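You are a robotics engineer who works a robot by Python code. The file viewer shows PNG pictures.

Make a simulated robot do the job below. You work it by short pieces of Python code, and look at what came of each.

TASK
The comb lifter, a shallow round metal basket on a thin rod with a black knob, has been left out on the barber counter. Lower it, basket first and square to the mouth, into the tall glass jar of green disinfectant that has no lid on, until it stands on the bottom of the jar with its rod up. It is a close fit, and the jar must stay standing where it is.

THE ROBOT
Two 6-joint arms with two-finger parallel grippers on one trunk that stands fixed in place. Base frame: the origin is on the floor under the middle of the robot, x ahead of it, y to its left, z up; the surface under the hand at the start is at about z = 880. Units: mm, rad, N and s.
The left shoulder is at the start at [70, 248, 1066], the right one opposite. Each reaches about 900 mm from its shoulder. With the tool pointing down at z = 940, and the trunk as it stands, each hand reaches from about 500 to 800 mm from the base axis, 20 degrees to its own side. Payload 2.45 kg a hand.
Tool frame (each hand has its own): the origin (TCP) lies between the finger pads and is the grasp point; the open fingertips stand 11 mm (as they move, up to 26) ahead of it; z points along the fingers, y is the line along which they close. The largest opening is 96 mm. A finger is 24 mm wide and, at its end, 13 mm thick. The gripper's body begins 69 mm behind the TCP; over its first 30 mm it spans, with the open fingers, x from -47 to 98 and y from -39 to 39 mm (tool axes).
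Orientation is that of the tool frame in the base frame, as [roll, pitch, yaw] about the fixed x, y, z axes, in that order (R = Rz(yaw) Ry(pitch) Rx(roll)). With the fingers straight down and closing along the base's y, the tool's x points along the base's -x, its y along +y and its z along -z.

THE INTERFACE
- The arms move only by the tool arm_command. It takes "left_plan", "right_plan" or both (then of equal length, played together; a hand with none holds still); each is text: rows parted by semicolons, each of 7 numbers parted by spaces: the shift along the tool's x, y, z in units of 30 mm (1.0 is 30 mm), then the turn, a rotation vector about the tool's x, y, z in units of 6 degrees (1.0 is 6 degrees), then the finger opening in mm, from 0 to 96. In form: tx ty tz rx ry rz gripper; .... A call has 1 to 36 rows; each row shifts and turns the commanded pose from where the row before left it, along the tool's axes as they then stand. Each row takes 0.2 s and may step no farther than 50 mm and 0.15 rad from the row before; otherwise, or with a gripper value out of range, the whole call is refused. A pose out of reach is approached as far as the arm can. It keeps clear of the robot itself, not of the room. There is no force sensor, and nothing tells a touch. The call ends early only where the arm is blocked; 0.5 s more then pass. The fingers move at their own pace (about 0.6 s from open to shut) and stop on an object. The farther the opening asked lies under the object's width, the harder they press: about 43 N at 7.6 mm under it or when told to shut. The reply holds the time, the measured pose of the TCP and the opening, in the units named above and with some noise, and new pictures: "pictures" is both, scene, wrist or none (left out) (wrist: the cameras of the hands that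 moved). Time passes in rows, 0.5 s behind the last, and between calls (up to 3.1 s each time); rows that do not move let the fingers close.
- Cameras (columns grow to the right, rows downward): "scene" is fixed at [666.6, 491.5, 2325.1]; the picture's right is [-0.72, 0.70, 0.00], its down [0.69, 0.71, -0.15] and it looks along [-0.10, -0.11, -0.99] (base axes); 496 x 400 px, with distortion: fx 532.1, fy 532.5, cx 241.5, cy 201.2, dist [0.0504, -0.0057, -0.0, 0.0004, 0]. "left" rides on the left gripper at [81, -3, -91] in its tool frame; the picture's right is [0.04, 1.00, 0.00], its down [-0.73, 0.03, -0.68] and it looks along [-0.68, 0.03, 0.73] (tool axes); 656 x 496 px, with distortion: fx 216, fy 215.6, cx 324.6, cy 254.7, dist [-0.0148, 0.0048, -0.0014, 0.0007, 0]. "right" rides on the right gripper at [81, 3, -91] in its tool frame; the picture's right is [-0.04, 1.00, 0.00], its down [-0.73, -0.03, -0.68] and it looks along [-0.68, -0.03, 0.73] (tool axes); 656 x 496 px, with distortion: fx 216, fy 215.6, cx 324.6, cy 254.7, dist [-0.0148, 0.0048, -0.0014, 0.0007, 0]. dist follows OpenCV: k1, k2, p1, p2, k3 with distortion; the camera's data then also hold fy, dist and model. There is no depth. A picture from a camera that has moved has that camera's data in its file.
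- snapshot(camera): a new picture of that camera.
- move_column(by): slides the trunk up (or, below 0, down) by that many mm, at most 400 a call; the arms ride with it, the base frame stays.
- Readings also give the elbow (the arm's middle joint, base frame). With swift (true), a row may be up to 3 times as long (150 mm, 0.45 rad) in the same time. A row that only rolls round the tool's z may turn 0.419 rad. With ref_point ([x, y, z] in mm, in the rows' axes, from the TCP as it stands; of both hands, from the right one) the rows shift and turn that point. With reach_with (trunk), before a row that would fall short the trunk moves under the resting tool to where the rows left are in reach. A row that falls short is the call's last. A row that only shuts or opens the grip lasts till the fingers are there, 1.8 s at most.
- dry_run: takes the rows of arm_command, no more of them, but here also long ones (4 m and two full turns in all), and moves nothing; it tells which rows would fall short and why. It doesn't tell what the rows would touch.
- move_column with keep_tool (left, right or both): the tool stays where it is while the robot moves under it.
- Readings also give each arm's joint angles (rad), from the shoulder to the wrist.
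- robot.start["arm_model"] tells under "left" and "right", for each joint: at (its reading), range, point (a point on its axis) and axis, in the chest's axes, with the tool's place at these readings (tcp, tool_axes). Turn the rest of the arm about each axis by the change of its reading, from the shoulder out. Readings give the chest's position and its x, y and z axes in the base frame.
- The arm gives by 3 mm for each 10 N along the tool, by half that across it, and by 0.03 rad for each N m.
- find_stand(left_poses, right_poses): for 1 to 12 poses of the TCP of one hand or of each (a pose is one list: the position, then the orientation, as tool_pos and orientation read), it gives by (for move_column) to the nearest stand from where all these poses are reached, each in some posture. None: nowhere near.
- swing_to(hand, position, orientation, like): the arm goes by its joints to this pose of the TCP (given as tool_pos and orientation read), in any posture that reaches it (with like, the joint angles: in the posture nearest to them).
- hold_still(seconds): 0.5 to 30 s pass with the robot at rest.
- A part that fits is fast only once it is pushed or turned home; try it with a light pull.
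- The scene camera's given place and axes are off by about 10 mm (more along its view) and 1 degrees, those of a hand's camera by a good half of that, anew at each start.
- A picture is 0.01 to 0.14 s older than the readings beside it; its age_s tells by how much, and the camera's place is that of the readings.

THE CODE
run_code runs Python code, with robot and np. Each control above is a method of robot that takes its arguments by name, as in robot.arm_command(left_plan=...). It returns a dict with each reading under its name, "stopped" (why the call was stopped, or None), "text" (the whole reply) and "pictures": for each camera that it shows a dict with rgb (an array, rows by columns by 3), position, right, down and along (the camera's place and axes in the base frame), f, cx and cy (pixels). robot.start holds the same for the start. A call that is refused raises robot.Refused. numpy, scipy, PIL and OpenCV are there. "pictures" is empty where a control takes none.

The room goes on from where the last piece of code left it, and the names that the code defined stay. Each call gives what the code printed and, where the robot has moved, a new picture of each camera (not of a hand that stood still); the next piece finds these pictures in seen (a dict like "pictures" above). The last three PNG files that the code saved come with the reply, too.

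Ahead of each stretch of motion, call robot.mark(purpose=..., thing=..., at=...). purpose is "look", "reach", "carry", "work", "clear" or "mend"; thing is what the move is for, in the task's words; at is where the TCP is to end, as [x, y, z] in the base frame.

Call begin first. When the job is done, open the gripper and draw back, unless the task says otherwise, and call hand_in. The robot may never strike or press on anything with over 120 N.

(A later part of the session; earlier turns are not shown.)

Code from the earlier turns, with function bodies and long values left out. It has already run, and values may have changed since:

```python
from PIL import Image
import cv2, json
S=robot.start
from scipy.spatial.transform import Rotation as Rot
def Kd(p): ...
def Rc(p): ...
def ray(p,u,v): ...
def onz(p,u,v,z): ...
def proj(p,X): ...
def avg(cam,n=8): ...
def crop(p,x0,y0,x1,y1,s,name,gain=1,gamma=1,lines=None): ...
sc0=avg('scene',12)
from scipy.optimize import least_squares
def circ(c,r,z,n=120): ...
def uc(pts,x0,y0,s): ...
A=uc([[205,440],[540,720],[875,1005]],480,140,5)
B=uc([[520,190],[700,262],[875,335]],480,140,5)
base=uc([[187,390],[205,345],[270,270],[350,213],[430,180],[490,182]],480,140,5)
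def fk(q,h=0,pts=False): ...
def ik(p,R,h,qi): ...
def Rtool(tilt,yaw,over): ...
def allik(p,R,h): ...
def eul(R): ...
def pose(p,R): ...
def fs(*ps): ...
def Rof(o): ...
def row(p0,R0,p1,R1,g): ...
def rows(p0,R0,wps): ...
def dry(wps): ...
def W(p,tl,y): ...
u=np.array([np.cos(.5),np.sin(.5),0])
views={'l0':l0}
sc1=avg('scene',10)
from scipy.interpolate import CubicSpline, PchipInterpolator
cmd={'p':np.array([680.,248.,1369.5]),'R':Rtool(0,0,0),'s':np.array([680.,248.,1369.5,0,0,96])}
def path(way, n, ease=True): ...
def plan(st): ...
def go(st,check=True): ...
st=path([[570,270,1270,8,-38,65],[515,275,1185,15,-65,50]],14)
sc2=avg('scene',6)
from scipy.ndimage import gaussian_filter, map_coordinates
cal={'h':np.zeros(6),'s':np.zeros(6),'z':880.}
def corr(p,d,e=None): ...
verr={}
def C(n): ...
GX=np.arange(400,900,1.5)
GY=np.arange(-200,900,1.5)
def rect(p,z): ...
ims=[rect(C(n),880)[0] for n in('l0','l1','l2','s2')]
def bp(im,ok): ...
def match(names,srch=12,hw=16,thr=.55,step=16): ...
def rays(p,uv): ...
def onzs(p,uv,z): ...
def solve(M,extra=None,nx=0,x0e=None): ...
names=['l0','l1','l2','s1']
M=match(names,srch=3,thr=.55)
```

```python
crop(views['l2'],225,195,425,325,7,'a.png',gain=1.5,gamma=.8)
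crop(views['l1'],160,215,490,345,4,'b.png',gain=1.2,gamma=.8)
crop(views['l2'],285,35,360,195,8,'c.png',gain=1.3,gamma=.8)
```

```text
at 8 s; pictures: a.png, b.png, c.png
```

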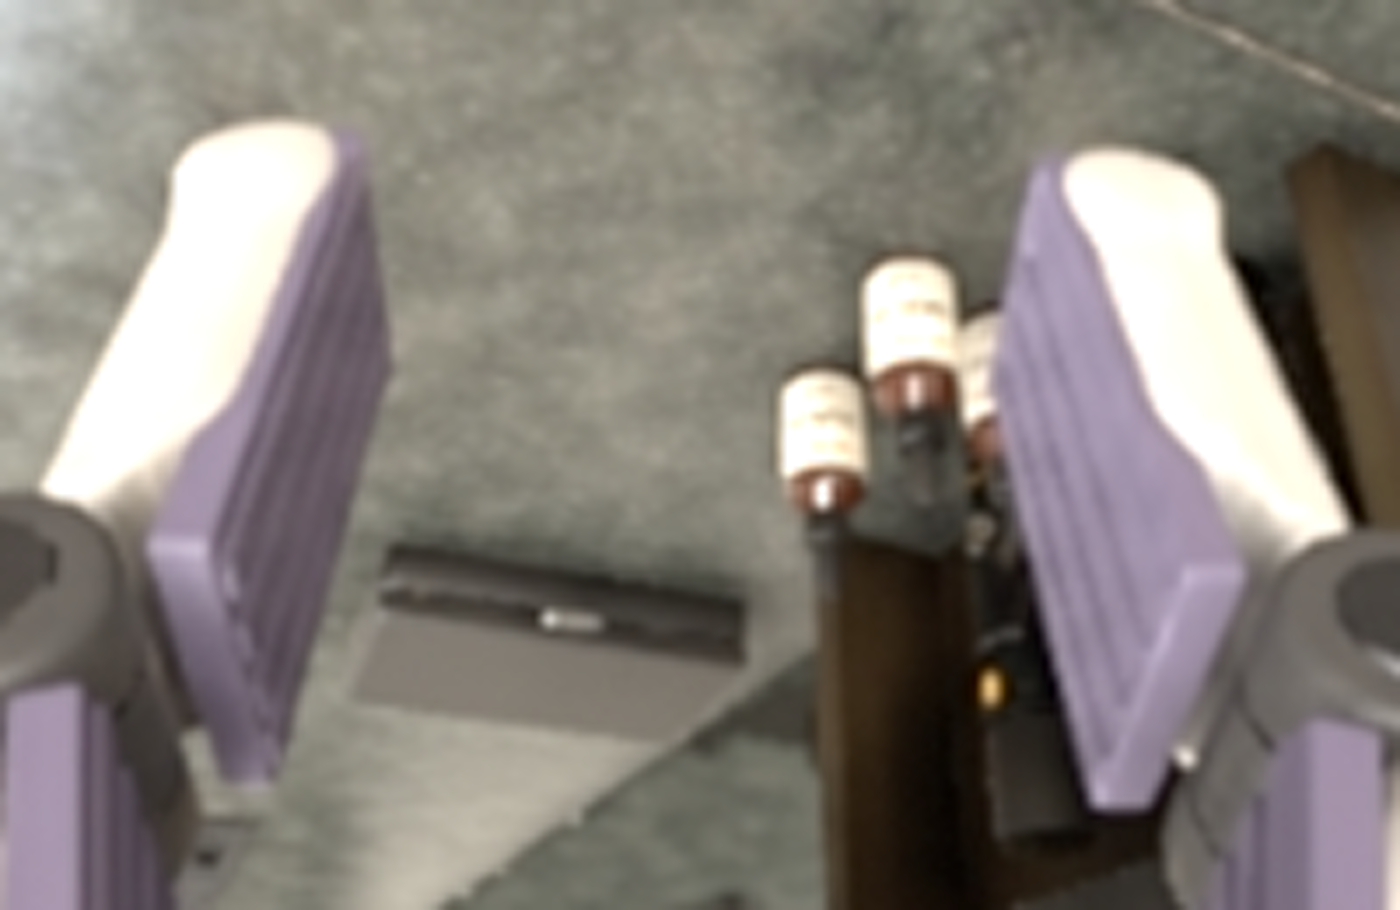

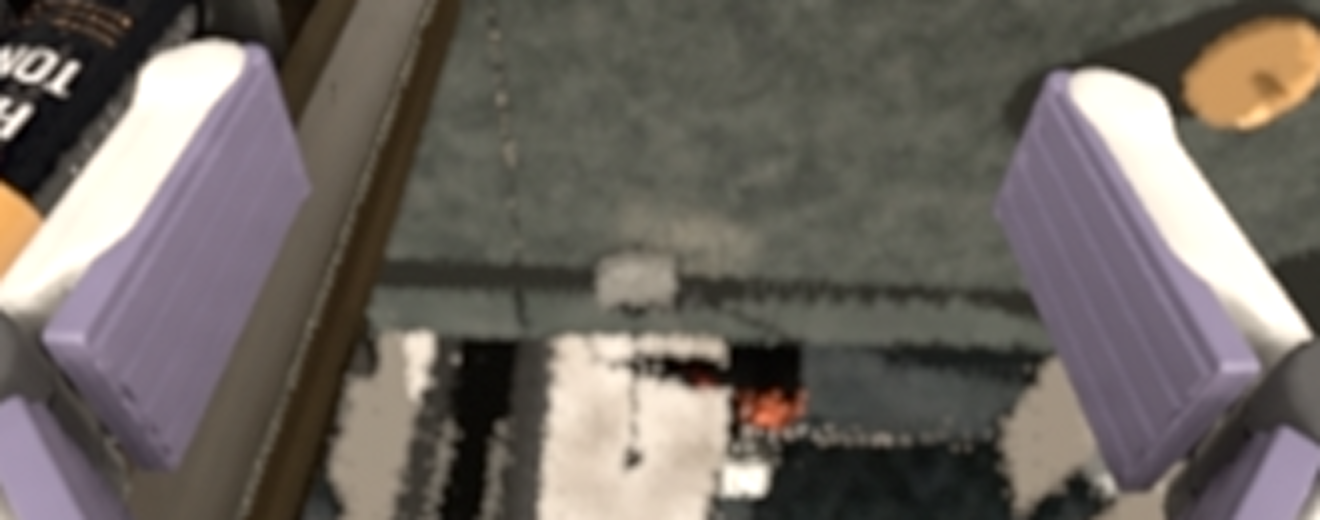

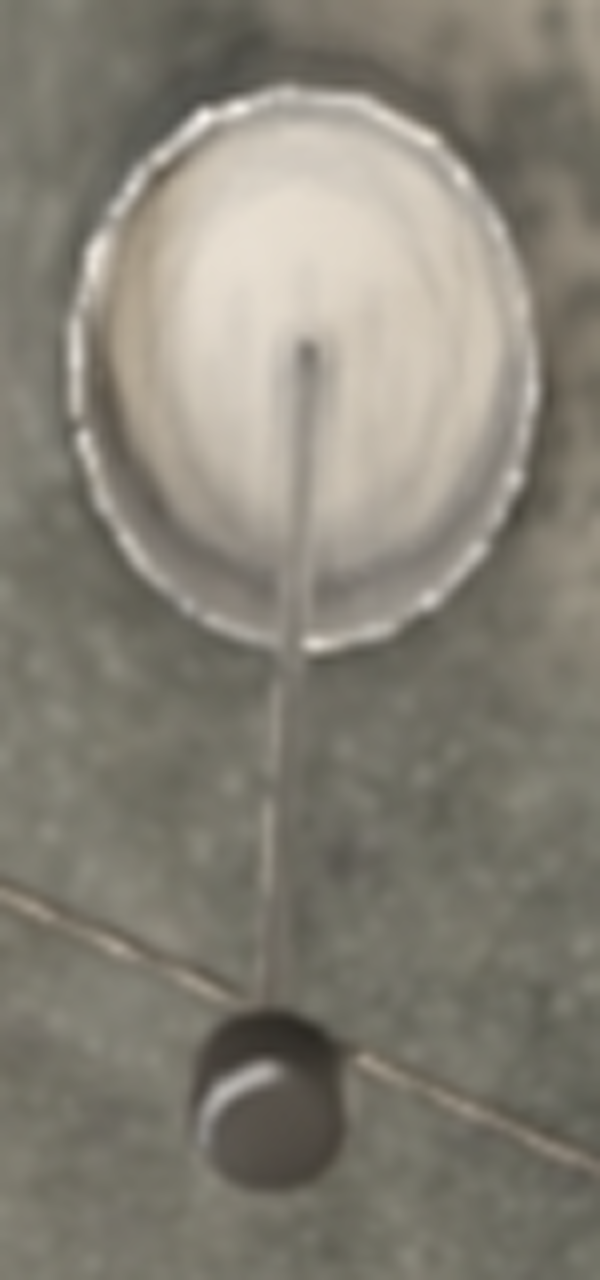

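```python
pad2=uc([[362,135],[393,368],[213,545],[278,778],[1037,160],[993,392],[1187,575],[1090,805]],225,195,7)
pad1=uc([[266,47],[312,188],[85,343],[178,467],[1046,72],[995,212],[1222,372],[1118,488]],160,215,4)
# nominal mount from start data
Rs=Rof(S['left_orientation']); pl=S['pictures']['left']
mount=dict(pl); mount['position']=Rs.T@(pl['position']-np.array(S['left_tool_pos']))
for k in('right','down','along'): mount[k]=Rs.T@pl[k]
print({k:mount[k] for k in('position','right','down','along')})
def padpts(y,w,zt,L): return np.array([[sx*w,sy*y,z] for sy in(-1,1) for z,sx in((zt,1),(zt,-1),(zt-L,1),(zt-L,-1))])
def ex_pad(e):
    w,L,z1,z2,dy=e[:5]; m=corr(mount,cal['h'])
    return np.r_[((proj(m,padpts(48+dy,w,z1,L))-pad1)/.7).ravel(),((proj(m,padpts(25.3+dy,w,z2,L))-pad2)/.7).ravel(),(z1-11)/1.5,dy/1.]
e,sd=solve(M,ex_pad,5,np.array([11,38,11,22,0.])); print(e,sd); print(ex_pad(e)); epad=e
def edge_pts_circle(p,uv,z):
    P=onzs(p,uv,z)[:,:2]; r=least_squares(lambda x:np.linalg.norm(P-x[:2],axis=1)-x[2],np.r_[P.mean(0),30]); return r.x,np.abs(r.fun).max()
c2=C('l2'); z0=cal['z']
foot=uc([[308,347]],285,35,8); print('rod foot',onzs(c2,foot,z0+2),'scene',onzs(C('s1'),uc([[468,560]],195,155,20),z0+2))
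rimb=uc([[290,86],[205,108],[130,175],[85,255],[68,350],[78,450],[120,550],[190,618],[310,657],[395,635],[480,560],[525,478],[542,390],[525,275],[470,168],[370,96]],285,35,8)
for dz in(10,15,20,25): print(dz,edge_pts_circle(c2,rimb,z0+dz))
ktop=uc([[270,1060],[200,1125],[270,1193],[344,1125],[220,1172],[325,1170],[222,1080]],285,35,8)
for z in(1090,1100,1110,1120): print(z,edge_pts_circle(c2,ktop,z), onzs(C('s1'),uc([[386,205]],195,155,20),z), 'bottom near',onzs(c2,uc([[272,1008]],285,35,8),z-14))
```

```text
{'position': array([ 81.58,  -3.22, -90.34]), 'right': array([0.04, 1.  , 0.  ]), 'down': array([-0.73,  0.03, -0.68]), 'along': array([-0.68,  0.03,  0.73])}
n 1201 med 0.09 hand [ 1.02 -5.38 13.75  2.43 -4.39  0.09] +- [0.25 0.89 1.   0.75 1.88 1.52] 
scene [ 17.17   1.94  20.45   8.3  -11.15   3.59] z 880.1 +- 1.3
l0 [ 0.02  0.37  0.15  1.41  0.17 -0.24]
l1 [-0.66 -0.01  0.61 -1.04  0.67  0.19]
l2 [ 0.66 -0.38 -0.76 -1.21 -0.9   0.17]
[11.89 43.96 11.57 25.3   2.03] [0.13 0.32 1.28 1.33 0.22]
[-2.    0.74 -1.99 -1.02  1.28 -0.64  1.26  2.21  3.16  0.69  1.25 -2.59 -2.1  -1.04 -2.03  1.99 -1.79 -0.4  -1.57 -0.8   1.28  0.75  1.07  1.75
  2.53 -0.87  1.1  -1.98 -2.36 -0.05 -0.32  0.23  0.38  2.03]
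rod foot [[519.22 249.19 882.14]] scene [[519.63 248.94 882.14]]
10 (array([521.01, 244.36,  39.98]), np.float64(0.4140803513447011))
15 (array([520.31, 246.  ,  39.41]), np.float64(0.40816199417701426))
20 (array([519.61, 247.63,  38.84]), np.float64(0.40224363692062326))
25 (array([518.91, 249.27,  38.27]), np.float64(0.3963252797479626))
1090 (array([518.2 , 251.94,   7.73]), np.float64(0.46670913652520607)) [[ 516.88  248.86 1090.  ]] bottom near [[ 515.96  255.74 1076.  ]]
1100 (array([515.12, 259.07,   7.21]), np.float64(0.43558835632685877)) [[ 518.01  250.95 1100.  ]] bottom near [[ 513.29  262.03 1086.  ]]
1110 (array([512.05, 266.21,   6.7 ]), np.float64(0.4044675761256675)) [[ 519.13  253.04 1110.  ]] bottom near [[ 510.62  268.32 1096.  ]]
1120 (array([508.98, 273.34,   6.18]), np.float64(0.37334679593222564)) [[ 520.26  255.13 1120.  ]] bottom near [[ 507.94  274.62 1106.  ]]
at 8 s; pictures: none, as the robot has not moved
```

```python
def jarlines(n,c,r,zs):
    cols=[(255,0,0),(0,255,0),(0,128,255),(255,255,0)]
    return [(proj(C(n),circ(c,r,z,60)),cols[i]) for i,z in enumerate(zs)]
print('base from l0',edge_pts_circle(C('l0'),base,880))
for n,LL in(('l0',(A,B)),):
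    az=[np.mean([np.arctan2(*rr[[1,0]]) for rr in rays(C(n),L)]) for L in LL]; print(np.degrees(az),C(n)['position'])
crop(views['l1'],435,115,575,225,9,'a.png',gain=1.4,gamma=.9)
crop(views['l1'],435,115,575,225,9,'b.png',gain=1.4,gamma=.9,lines=jarlines('l1',(757,600),46.5,(880,1040,1085)))
views['s1']=dict(sc1); views['s1']['rgb']=(sc0['rgb']*12+sc1['rgb']*10+sc2['rgb']*6)/28
crop(views['s1'],215,310,275,375,16,'c.png',gain=1.8,lines=jarlines('s1',(757,600),46.5,(880,1040,1085)))
```

```text
base from l0 (array([753.16, 590.34,  44.65]), np.float64(1.460443111100659))
[59.55 73.36] [ 604.14  246.67 1166.39]
at 8 s; pictures: a.png, b.png, c.png
```

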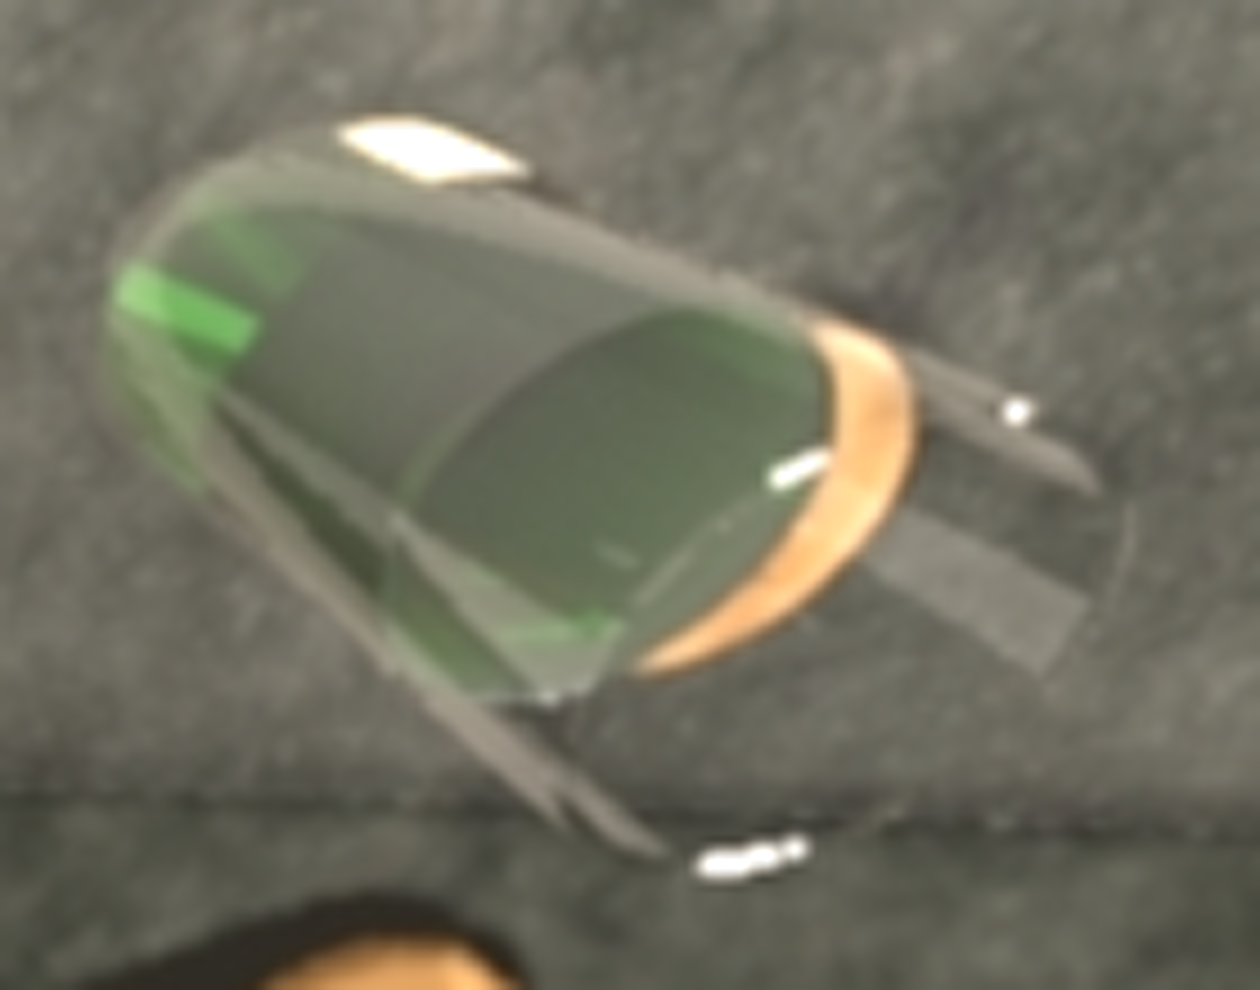

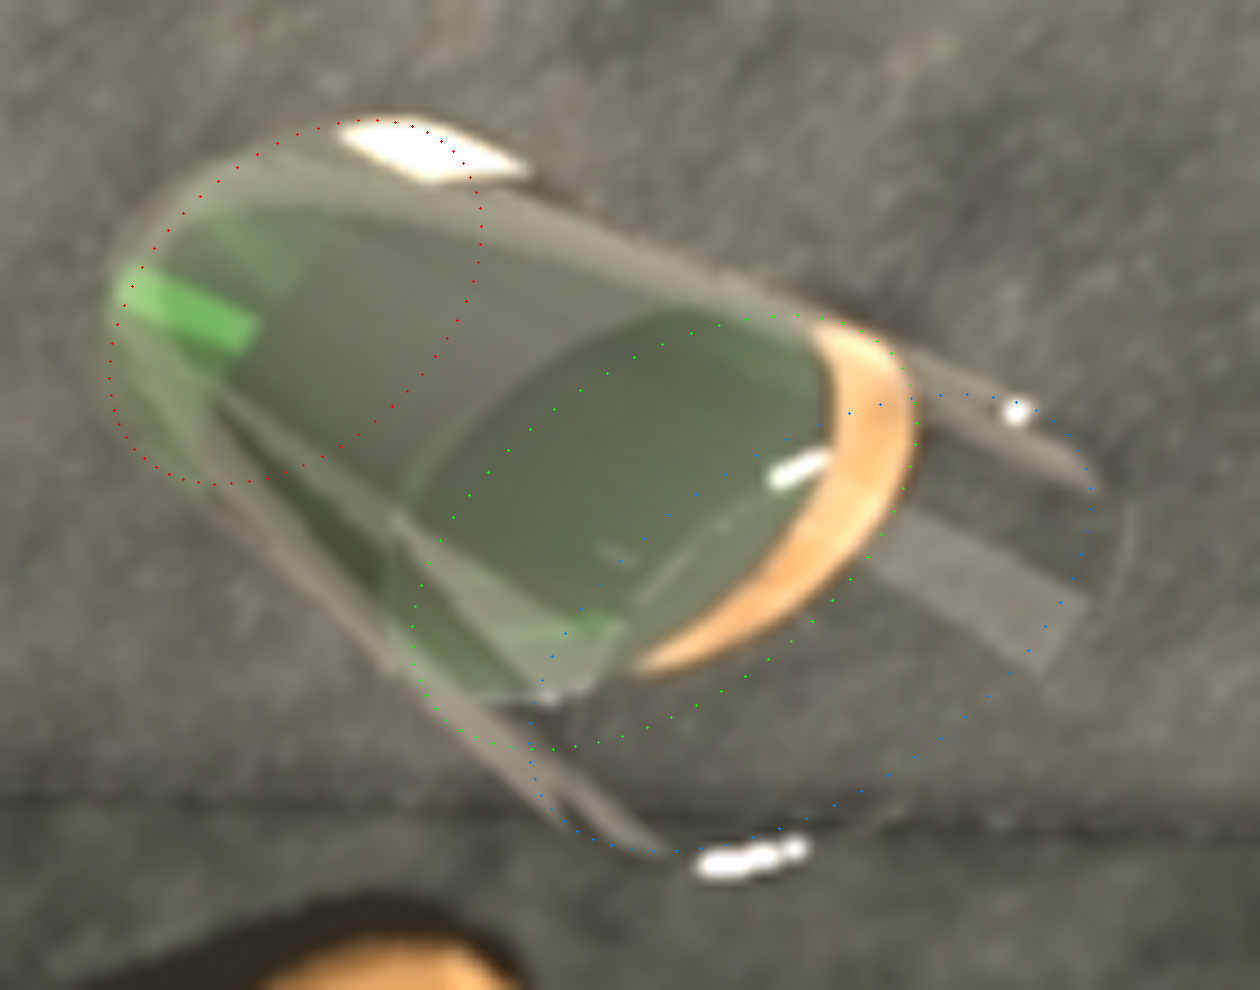

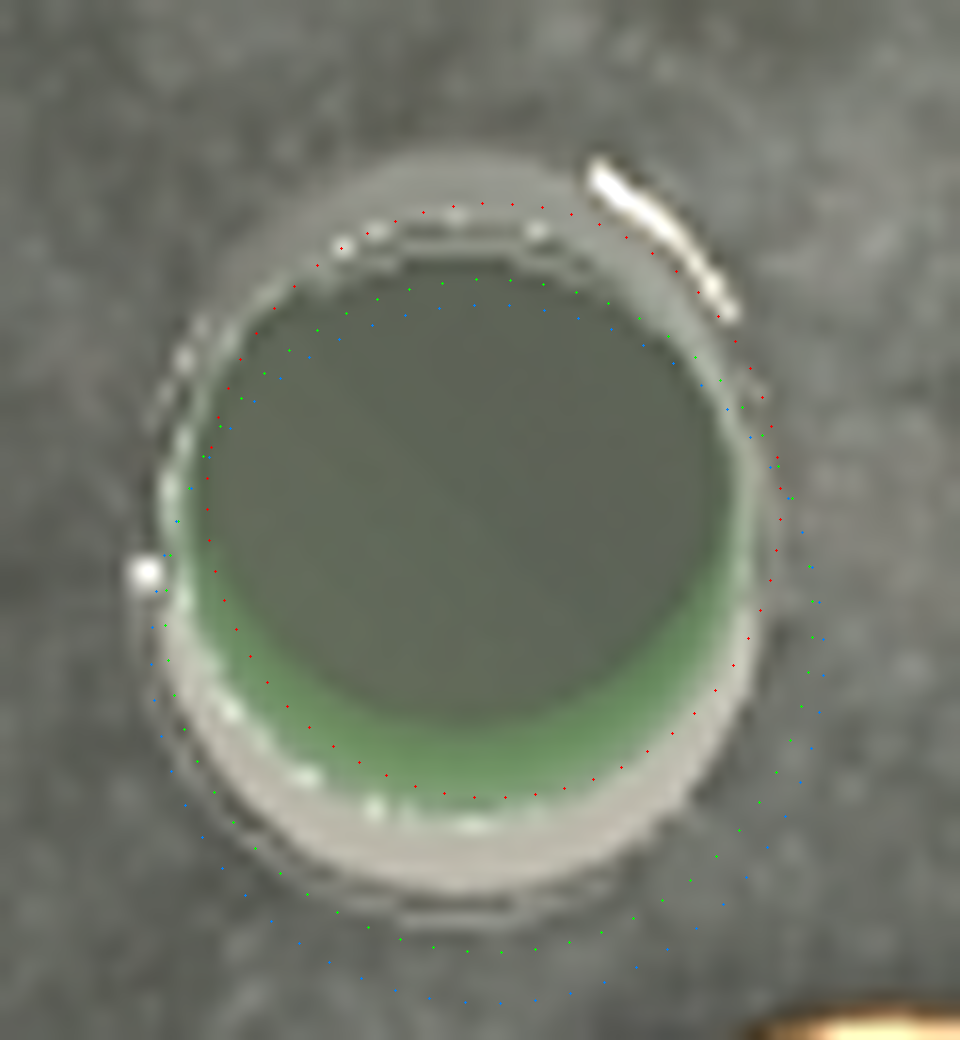

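```python
rim_l1=uc([[1132,520],[1122,585],[1017,405],[750,868],[870,828],[575,828],[790,462],[720,522],[640,598]],435,115,9)
rim_s=uc([[460,925],[300,880],[140,572],[133,600],[780,540],[620,880],[200,795],[455,245]],215,310,16)
liq_s=uc([[455,213],[345,245],[537,230],[168,490],[180,600],[230,712],[308,778],[375,808],[470,824],[748,480]],215,310,16)
base_s=uc([[460,145],[330,178],[230,255],[560,165]],215,310,16)
liq_l0=uc([[698,825],[730,775],[800,725],[875,685],[760,852],[850,850]],480,140,5)
def fj(x):
    c=x[:2]; d=lambda n,uv,z:np.linalg.norm(onzs(C(n),uv,z)[:,:2]-c,axis=1)
    o=[d('l1',rim_l1,x[3])-x[2],d('s1',rim_s,x[3])-x[2],d('s1',liq_s,x[5])-x[4],(d('s1',base_s,880)-x[2])*.5,(d('l0',base,880)-x[2])*.5,(d('l0',liq_l0,x[5])-x[4])*.5]
    cc=C('l0')
    for L in(A,B):
        rr=rays(cc,L)[:,:2]; rr/=np.linalg.norm(rr,axis=1)[:,None]; v=c-cc['position'][:2]; o.append(np.abs(rr[:,0]*v[1]-rr[:,1]*v[0])-x[2])
    return np.concatenate(o)
rj=least_squares(fj,[755,592,46,1090,42,1040],loss='soft_l1'); print(rj.x,np.sqrt(np.diag(np.linalg.inv(rj.jac.T@rj.jac)))); print(rj.fun)
J=rj.x
crop(views['l1'],435,115,575,225,9,'b.png',gain=1.4,gamma=.9,lines=jarlines('l1',J[:2],J[2],(880,J[3])))
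crop(views['s1'],215,310,275,375,16,'c.png',gain=1.8,lines=jarlines('s1',J[:2],J[2],(880,J[3]))+[(proj(C('s1'),circ(J[:2],J[4],J[3])),(0,0,255))])
```

```text
[ 751.75  588.39   44.69 1106.42   41.9  1036.32] [0.3  0.43 0.26 0.64 0.37 0.52]
[-0.04  0.6   1.44  0.12  0.48  0.45  2.95  0.17 -0.2   0.41 -0.16 -1.87 -0.85 -0.02  0.49 -0.07 -0.62  1.66  0.46  0.83  0.33 -0.36  0.1  -0.57
 -0.78 -0.37  0.34 -0.49 -0.13  0.97 -0.68 -0.09 -1.13 -1.68 -0.92 -0.27 -1.25  0.17 -0.33 -0.46 -0.28 -0.46 -0.54  2.36  0.49  0.85 -2.42 -0.78
 -0.25]
at 8 s; pictures: b.png, c.png
```

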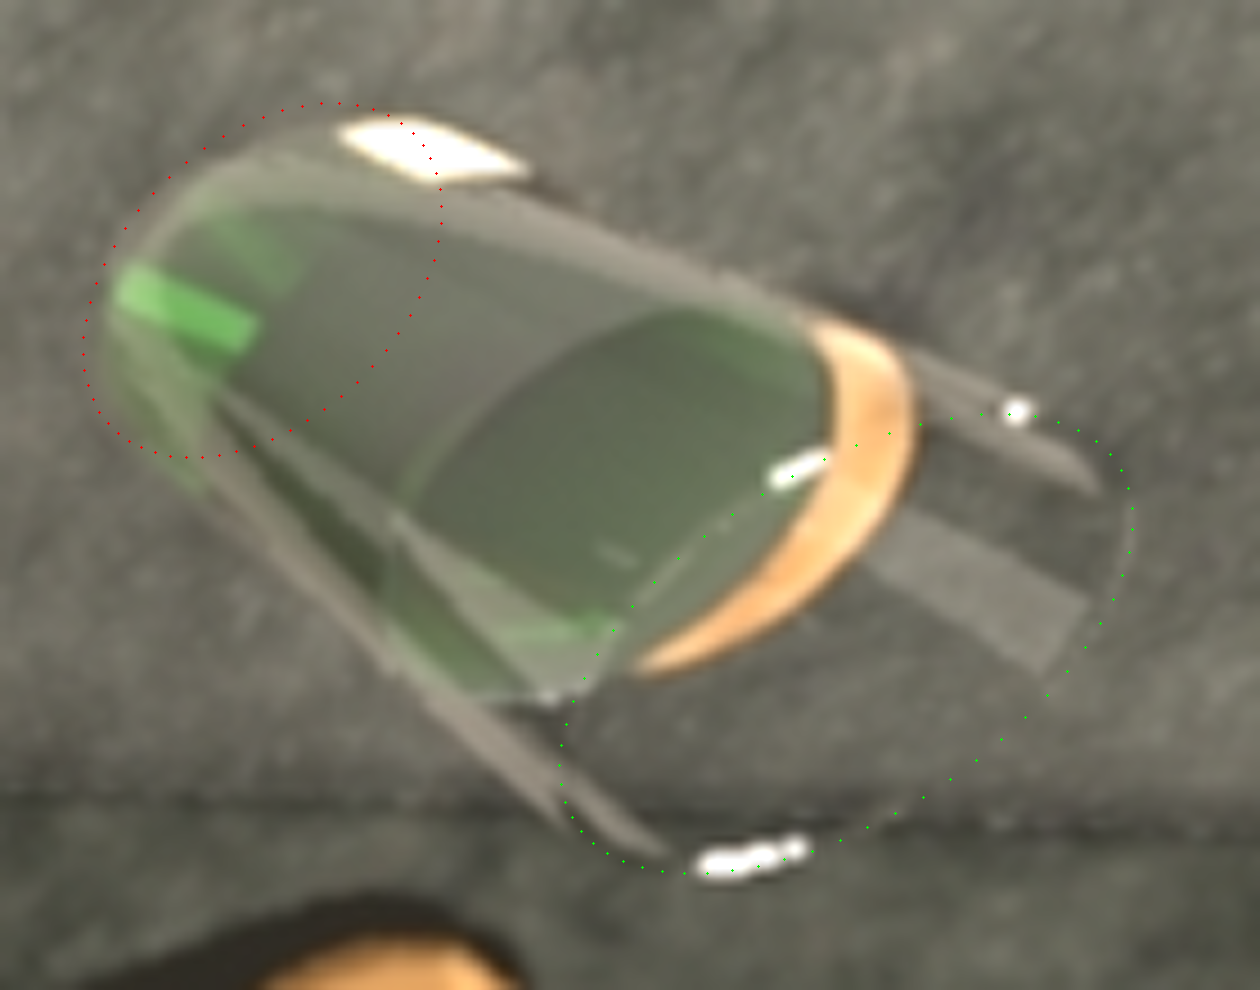

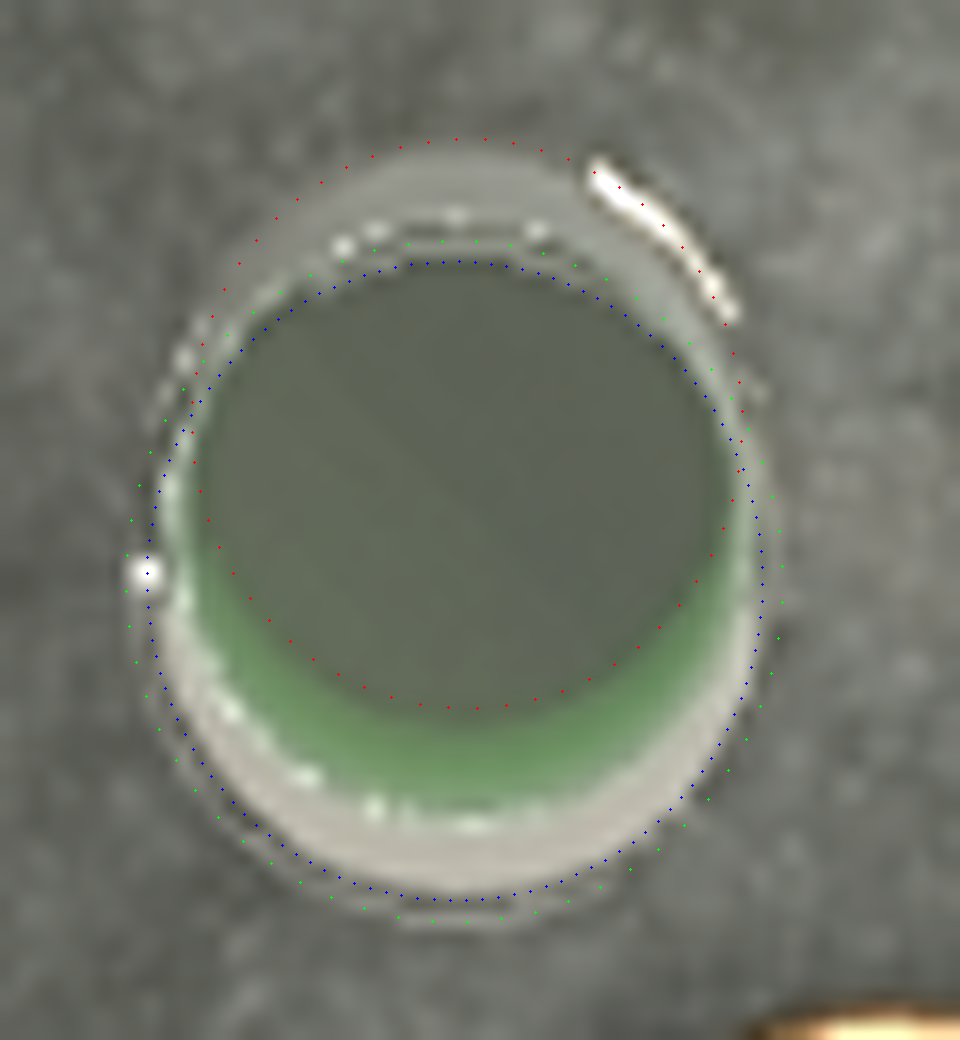

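```python
crop(views['l2'],185,200,315,400,6,'a.png',gain=1.8,gamma=.75)
m=corr(mount,cal['h'])
def onx(uv,x):
    r=rays(m,uv); return m['position']+r*((x-m['position'][0])/r[:,0])[:,None]
print(m['position'])
print(onx(uc([[335,140],[280,120],[178,165],[168,230],[45,490],[215,420],[155,540]],225,195,7),12))
print(onx(uc([[1065,170],[1120,148],[1215,190],[1222,255],[1345,530],[1175,430],[1240,570]],225,195,7),12))
```

```text
[ 76.23  -2.01 -76.59]
[[ 12.   -28.51  24.04]
 [ 12.   -33.3   26.67]
 [ 12.   -39.56  19.9 ]
 [ 12.   -38.13  11.59]
 [ 12.   -38.48 -14.55]
 [ 12.   -30.07  -8.1 ]
 [ 12.   -31.06 -18.24]]
[[ 12.    28.17  23.15]
 [ 12.    33.17  26.6 ]
 [ 12.    39.42  21.04]
 [ 12.    37.83  12.57]
 [ 12.    38.35 -14.85]
 [ 12.    30.05  -6.45]
 [ 12.    31.15 -18.27]]
at 8 s; pictures: a.png
```

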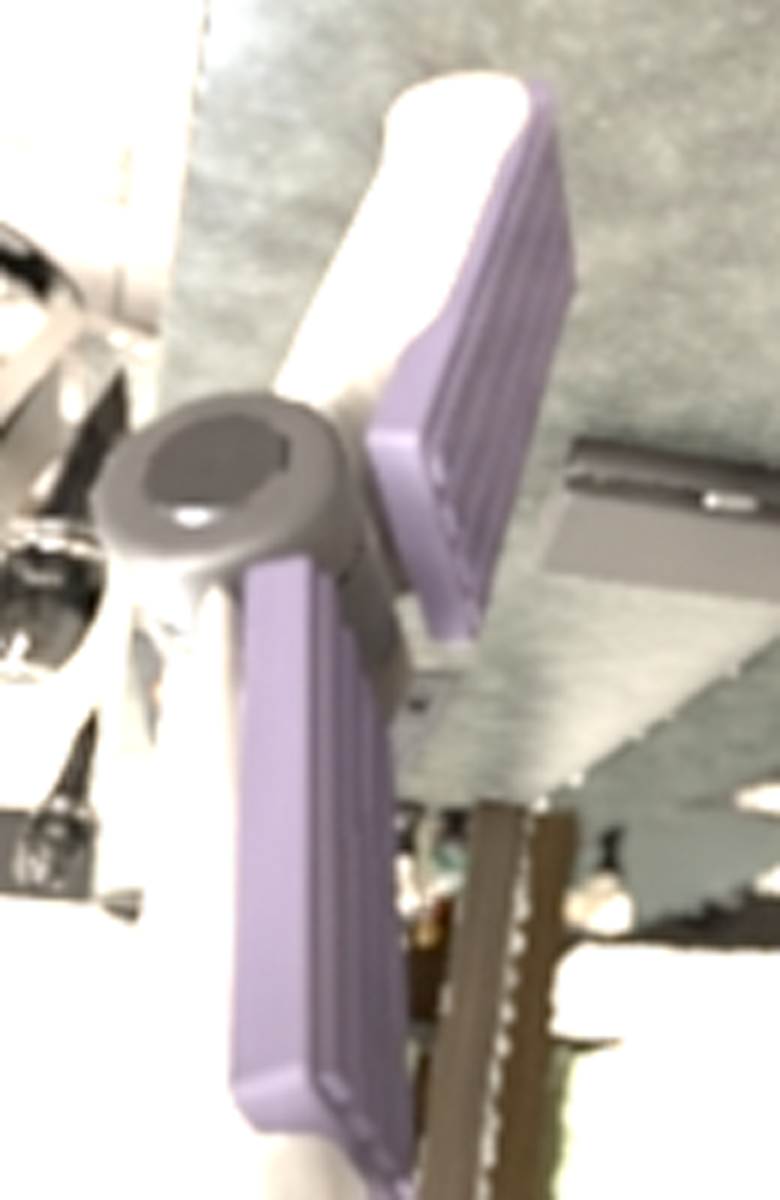

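```python
kn=uc([[95,495],[345,470],[260,392],[180,565],[140,430],[320,530]],185,200,6)
for x in(12,15,18):
    P=onx(kn,x)[:,1:]; rr=least_squares(lambda v:np.linalg.norm(P-v[:2],axis=1)-v[2],[-38,-22,8]); print(x,rr.x, 'link',onx(uc([[95,890],[245,570],[305,560],[232,1090],[305,1080]],185,200,6),x)[:,1:].ravel())
def finger_pts(op):
    h=op/2; P=[]
    for z in np.arange(-19,27,1.5):
        for x in(-12,12):
            for y in(h,h+13): P.append([x,y,z])
    for a in np.linspace(0,2*np.pi,40):
        for x in(-16,16): P.append([x,h+13+9*np.cos(a),-22+9*np.sin(a)])
    for s in np.linspace(0,1,30):
        for x in(-16,16):
            for dy in(-9,0,9): P.append([x,(h+13)*(1-s)+s*32+dy,-22-48*s])
    return np.array(P)
def gap(tilt,kx,kz,depth,op):
    t=np.radians(tilt); P=finger_pts(op)-[kx,0,kz]
    a=P[:,2]*np.sin(t)-P[:,0]*np.cos(t); u=-P[:,2]*np.cos(t)-P[:,0]*np.sin(t); r=np.hypot(a,P[:,1])
    dr=np.maximum(np.maximum(42-r,r-45),0); du=np.maximum(u-depth,0); d=np.hypot(dr,du)
    if ((r>42)&(u<depth)).any(): return -1
    return d.min().round(1)
for tilt in(28,30,33,35):
    print(tilt,[(kx,kz,[gap(tilt,kx,kz,d,op) for d in(18,22) for op in(16,28)]) for kx,kz in((0,16),(2,19),(4,19))])
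H=0
def W0(p,tl,y): return (np.array(p,float),Rtool(tl,y,0),50)
def dry0(wps): return robot.dry_run(left_plan=rows(cmd['p'],cmd['R'],wps))['text'][:130]
def tcp_for(knob,tl,y,kx=3,kz=18.5): return np.array(knob,float)-Rtool(tl,y,0)@[kx,0,kz]
for tl in(28,30,32):
    for d in(0,6,12,18):
        p=tcp_for(np.array([752,588.5,1106+8+201])+d*u,tl,27)
        print(tl,d,p,ik(p,Rtool(tl,27,0),280,[2.2,.4,0,.7,-.3,-.9,.1])[0],dry0([W0([600,400,1300],tl,0),W0(p,tl,27)]))
```

```text
12 [-39.33 -22.26   7.69] link [-36.46 -49.06 -35.66 -29.64 -32.33 -28.78 -26.78 -57.77 -23.7  -57.3 ]
15 [-37.59 -24.8    7.33] link [-34.85 -50.35 -34.09 -31.84 -30.92 -31.01 -25.62 -58.65 -22.69 -58.2 ]
18 [-35.84 -27.33   6.97] link [-33.24 -51.63 -32.52 -34.03 -29.5  -33.25 -24.47 -59.53 -21.68 -59.1 ]
28 [(0, 16, [np.float64(3.2), np.float64(0.9), np.float64(0.5), -1]), (2, 19, [np.float64(6.2), np.float64(4.3), np.float64(3.2), np.float64(0.7)]), (4, 19, [np.float64(7.8), np.float64(5.6), np.float64(4.7), np.float64(2.1)])]
30 [(0, 16, [np.float64(2.2), -1, -1, -1]), (2, 19, [np.float64(5.1), np.float64(3.2), np.float64(2.0), -1]), (4, 19, [np.float64(6.7), np.float64(4.6), np.float64(3.5), np.float64(1.1)])]
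33 [(0, 16, [np.float64(0.6), -1, -1, -1]), (2, 19, [np.float64(3.4), np.float64(1.6), np.float64(0.2), -1]), (4, 19, [np.float64(5.0), np.float64(3.0), np.float64(1.8), -1])]
35 [(0, 16, [-1, -1, -1, -1]), (2, 19, [np.float64(2.2), np.float64(0.5), -1, -1]), (4, 19, [np.float64(3.8), np.float64(1.9), np.float64(0.7), -1])]
28 0 [ 746.62  585.76 1332.74] [ 2.14  0.46  0.    0.56 -0.29 -1.05  0.09] every row is in reach
28 6 [ 751.89  588.64 1332.74] [ 2.08  0.46  0.    0.46 -0.25 -1.1   0.07] every row is in reach
28 12 [ 757.15  591.51 1332.74] [ 1.98  0.45  0.    0.26 -0.2  -1.2   0.03] every row is in reach
28 18 [ 762.42  594.39 1332.74] [ 1.94  0.45  0.    0.18 -0.17 -1.22  0.02] left hand would fall short: row 2 (row 2: the arm is stretched; short by 7.0 mm and 0.017 rad; no clear posture reaches the last p
30 0 [ 746.07  585.48 1332.52] [ 2.19  0.47  0.    0.66 -0.33 -0.96  0.13] every row is in reach
30 6 [ 751.34  588.36 1332.52] [ 2.15  0.47  0.    0.59 -0.3  -0.99  0.1 ] every row is in reach
30 12 [ 756.6   591.23 1332.52] [ 2.1   0.46  0.    0.49 -0.27 -1.04  0.08] every row is in reach
30 18 [ 761.87  594.11 1332.52] [ 2.02  0.46  0.    0.35 -0.22 -1.11  0.05] every row is in reach
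32 0 [ 745.53  585.2  1332.28] [ 2.23  0.48  0.    0.75 -0.38 -0.88  0.16] every row is in reach
32 6 [ 750.8   588.08 1332.28] [ 2.19  0.47  0.    0.69 -0.35 -0.91  0.14] every row is in reach
32 12 [ 756.06  590.96 1332.28] [ 2.15  0.47  0.    0.61 -0.31 -0.94  0.11] every row is in reach
32 18 [ 761.33  593.83 1332.28] [ 2.11  0.46  0.    0.52 -0.28 -0.98  0.09] every row is in reach
at 8 s; pictures: scene
```

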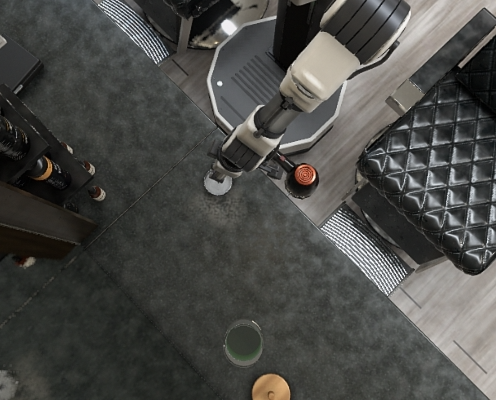

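```python
TL=28; YG=-65
pg=tcp_for([519.3,249,1081.5],TL,YG,3.5,19); print(pg)
st=path([[pg[0]-3,pg[1]+6.5,pg[2]+35,25,YG,38],[*pg,TL,YG,34]],8)
robot.mark(purpose='reach',thing='comb lifter knob',at=pg.tolist())
r=go(st)
views['l3']=avg('left',10)
crop(views['l3'],255,0,395,330,4,'a.png',gain=1.4,gamma=.8)
crop(views['l3'],275,185,375,285,10,'b.png',gain=1.6,gamma=.7)
```

```text
[ 516.84  254.28 1099.92]
time: 9.9
left_tool_pos: [515.6, 256.5, 1101.4]
left_orientation: [-3.139, 0.488, 2.005]
left_opening: 34.3
left_joint angles: [2.347, 0.368, 0.0, 2.046, 0.897, -0.295, -2.285]
left_elbow: [340.6, 385.2, 1571.2]
right_tool_pos: [680.4, -247.0, 1289.3]
right_orientation: [3.141, 0.0, 3.141]
right_opening: 95.7
right_joint angles: [2.304, 0.0, 0.0, 1.068, 0.0, -1.232, 0.0]
right_elbow: [371.8, -245.8, 1571.8]
left joints allow a turn about the tool's z of: [0.698, -5.236]
trunk travel left (down, up): [-830.0, 10.0]
chest position: [6.4, 0.9, 1345.1]
chest axes: [[1.0, 0.0, -0.0042], [0.0, 1.0, -0.0006], [0.0042, 0.0006, 1.0]]
stopped None pos err [-1.24  2.22  1.48] rot err (base, deg) [-0.02  0.14 -0.19]
at 10 s; pictures: scene, left, a.png, b.png
```

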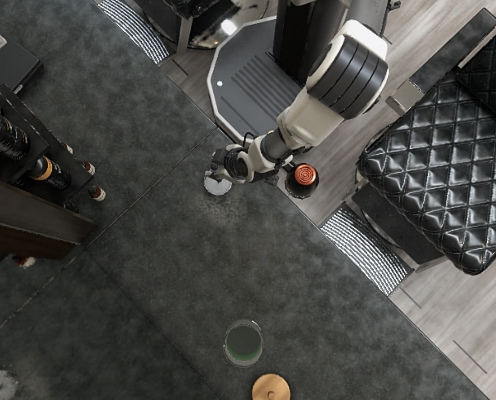

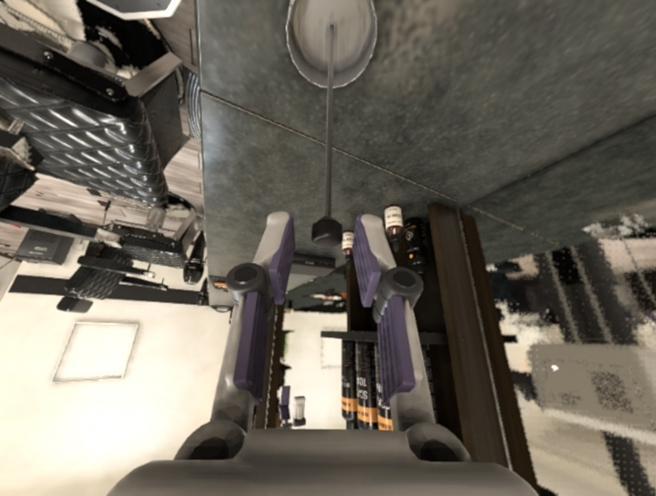

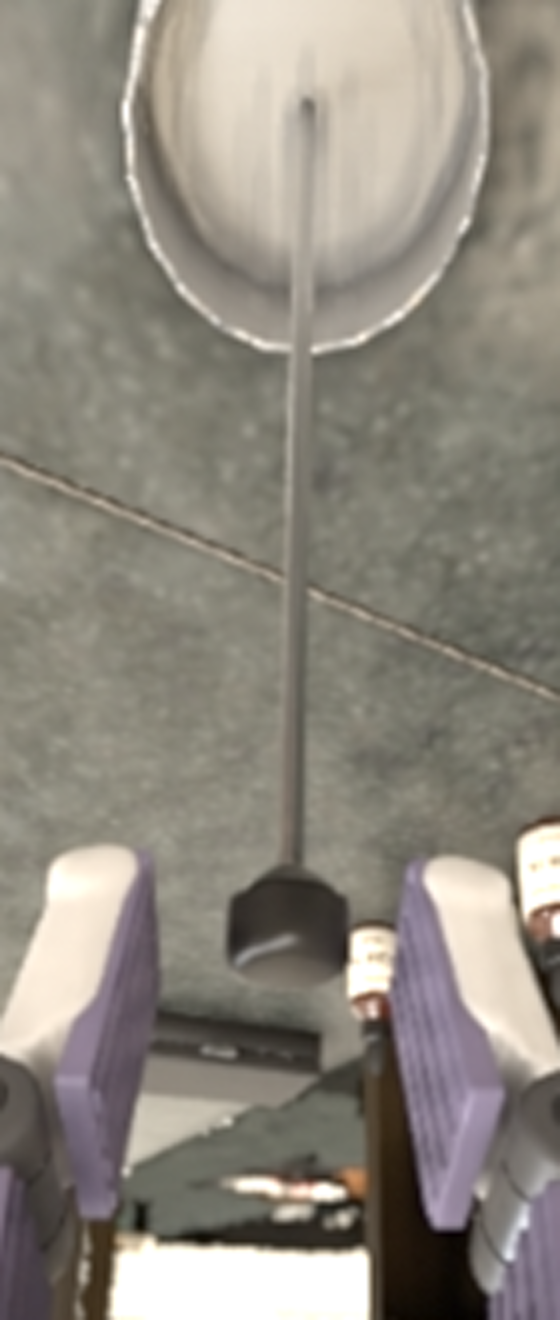

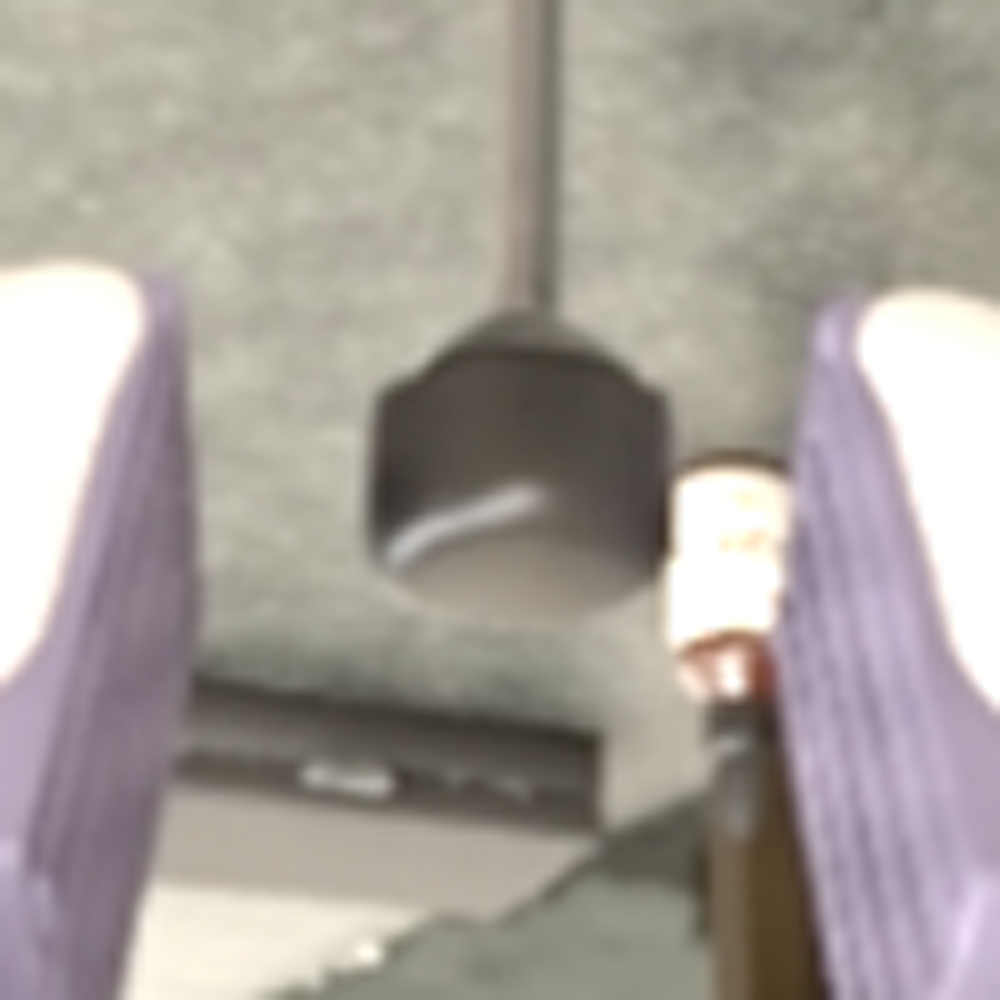

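```python
def toolpose(p):
    R=Rc(p)@Rc(mount).T; return p['position']-R@mount['position'],R
l3b=avg('left',16)
print(toolpose(views['l3'])[0],toolpose(l3b)[0],np.abs(l3b['rgb']-views['l3']['rgb'])[:200].mean())
views['l3']=l3b
crop(views['l3'],275,185,375,285,10,'b.png',gain=1.6,gamma=.7)
crop(views['l3'],275,0,390,100,9,'a.png',gain=1.2,gamma=.8)
names=['l0','l1','l2','l3','s1']
M=match(names,srch=4); e,sd=solve(M,ex_pad,5,epad); print(e); epad=e
```

```text
[ 516.55  255.33 1102.  ] [ 516.55  255.33 1102.  ] 0.7709980627540651
l0 l1 232; l0 l2 161; l0 l3 115; l0 s1 152; l1 l2 202; l1 l3 133; l1 s1 299; l2 l3 172; l2 s1 133; l3 s1 104; 
n 1703 med 0.11 hand [ 1.01 -4.91 13.78  2.15 -4.43 -0.1 ] +- [0.22 0.74 0.78 0.64 1.67 1.17] 
scene [ 16.75   2.    21.83   8.16 -11.27   3.17] z 881.2 +- 1.0
l0 [0.24 0.46 0.43 1.53 0.32 0.14]
l1 [-0.59  0.03  0.44 -0.84  0.63  0.6 ]
l2 [ 1.25 -0.34 -0.77 -0.97 -1.19  0.77]
l3 [-0.88 -0.17 -0.1  -0.4   0.08 -1.64]
[11.83 43.75 10.85 24.45  1.84]
at 10 s; pictures: b.png, a.png
```

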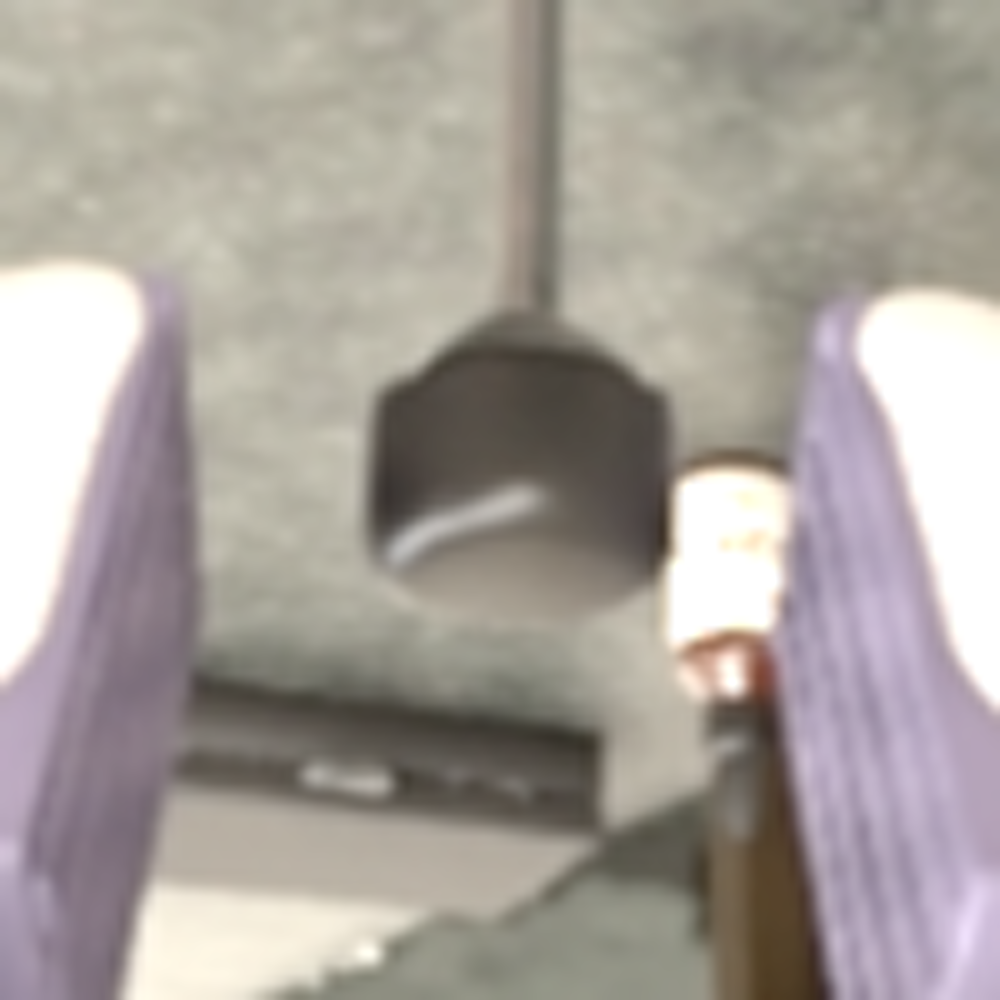

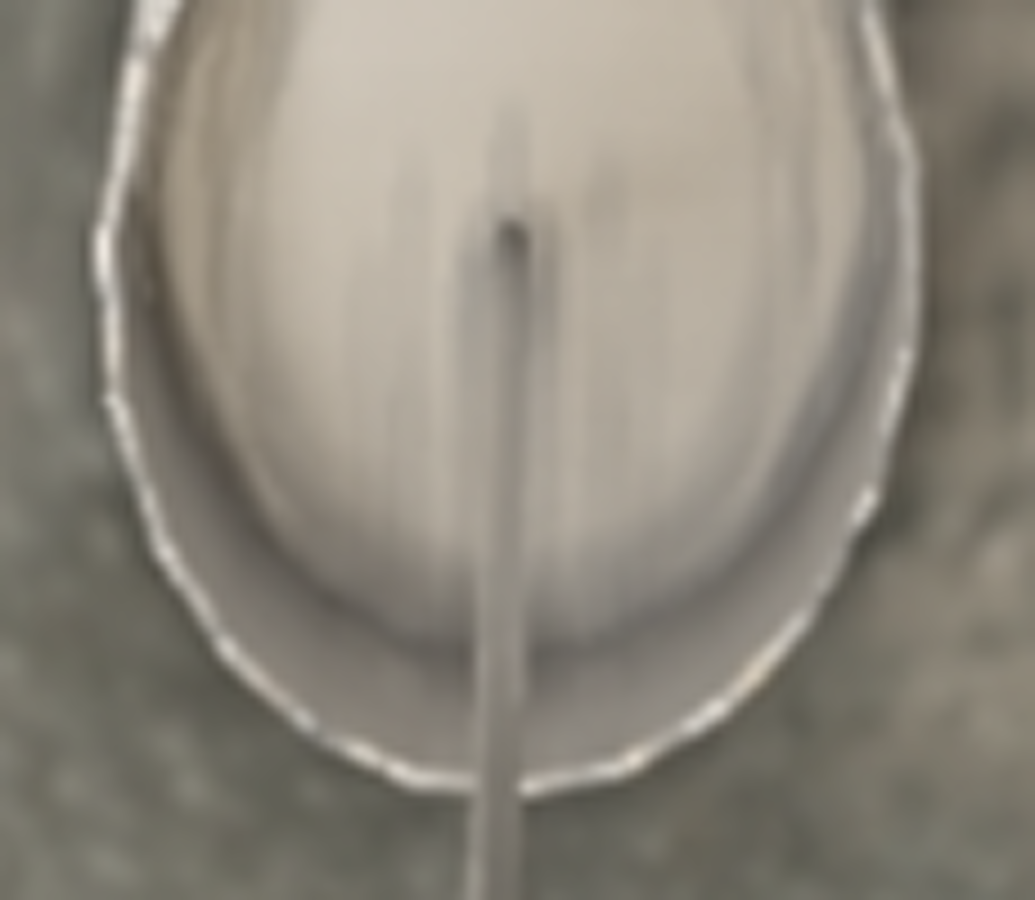

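```python
rimb3=uc([[135,50],[95,250],[106,400],[155,555],[222,655],[305,728],[405,787],[530,798],[630,778],[725,715],[808,625],[878,498],[918,350],[922,180],[885,20]],275,0,9)
foot3=uc([[513,238]],275,0,9)
ktop3=uc([[385,580],[440,610],[520,623],[600,612],[660,580]],275,185,10); kbot3=uc([[380,395],[450,362],[525,348],[600,362],[665,400]],275,185,10)
side3=uc([[368,500],[674,500]],275,185,10); ktop2=uc([[270,1193],[220,1172],[325,1170]],285,35,8); side2=uc([[191,1110],[345,1110]],285,35,8)
def dist_c(n,uv,z,c): return np.linalg.norm(onzs(C(n),uv,z)[:,:2]-c,axis=1)
def dist_ax(n,uv,c):
    cc=C(n); rr=rays(cc,uv)[:,:2]; rr/=np.linalg.norm(rr,axis=1)[:,None]; v=c-cc['position'][:2]; return np.abs(rr[:,0]*v[1]-rr[:,1]*v[0])
def fl(x):
    c=x[:2]; rb,zb,zf,rk,zt,zk=x[2:]
    return np.concatenate([dist_c('l2',rimb,zb,c)-rb,dist_c('l3',rimb3,zb,c)-rb,(onzs(C('l2'),foot,zf)[0,:2]-c),(onzs(C('l3'),foot3,zf)[0,:2]-c),
      (dist_c('l3',ktop3,zt,c)-rk+.6)*.5,(dist_c('l3',kbot3,zk,c)-rk)*.5,dist_c('l2',ktop2,zt,c)-rk+.6,2*(dist_ax('l3',side3,c)-rk),2*(dist_ax('l2',side2,c)-rk)])
rl=least_squares(fl,[519,249,38.5,903,883,8,1087,1077],loss='soft_l1'); Lf=rl.x; print(Lf,np.abs(rl.fun).max(),rl.fun)
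c3=C('l3'); m=corr(mount,cal['h'])
def w2t(cam,X): return (Rc(m)@(Rc(cam).T@(np.array(X)-cam['position'])))+m['position']
for z in(Lf[6],(Lf[6]+Lf[7])/2,Lf[7],Lf[3]): print(z,w2t(c3,[Lf[0],Lf[1],z]))
pad3=uc([[182,278],[203,595],[818,305],[778,615]],275,185,10)
for i,x in enumerate((11.8,-11.8,11.8,-11.8)): print(onx(pad3[i:i+1],x))
```

```text
[ 519.91  248.7    38.28  903.79  882.37    8.33 1087.45 1078.39] 0.7664064236914285 [-0.11  0.14 -0.08  0.16 -0.04 -0.01  0.5   0.29  0.77  0.49 -0.05  0.31  0.37 -0.14  0.1   0.1  -0.26 -0.05 -0.05  0.07 -0.27 -0.72  0.11 -0.17
  0.27 -0.34 -0.49 -0.39 -0.23 -0.12 -0.09  0.21  0.23  0.28  0.03  0.09  0.14  0.31  0.08  0.12  0.09 -0.18  0.14 -0.02  0.03 -0.27 -0.68 -0.26
  0.53  0.41 -0.19 -0.33]
1087.4479479766173 [ 0.05  1.33 16.37]
1082.9172927538539 [ 2.17  1.34 20.37]
1078.3866375310904 [ 4.29  1.34 24.37]
903.7893843696295 [ 86.13   1.63 178.6 ]
[[ 11.8  -17.79  26.32]]
[[-11.8  -18.09  27.29]]
[[11.8  17.31 25.7 ]]
[[-11.8   18.12  27.03]]
at 10 s; pictures: none, as the robot has not moved
```

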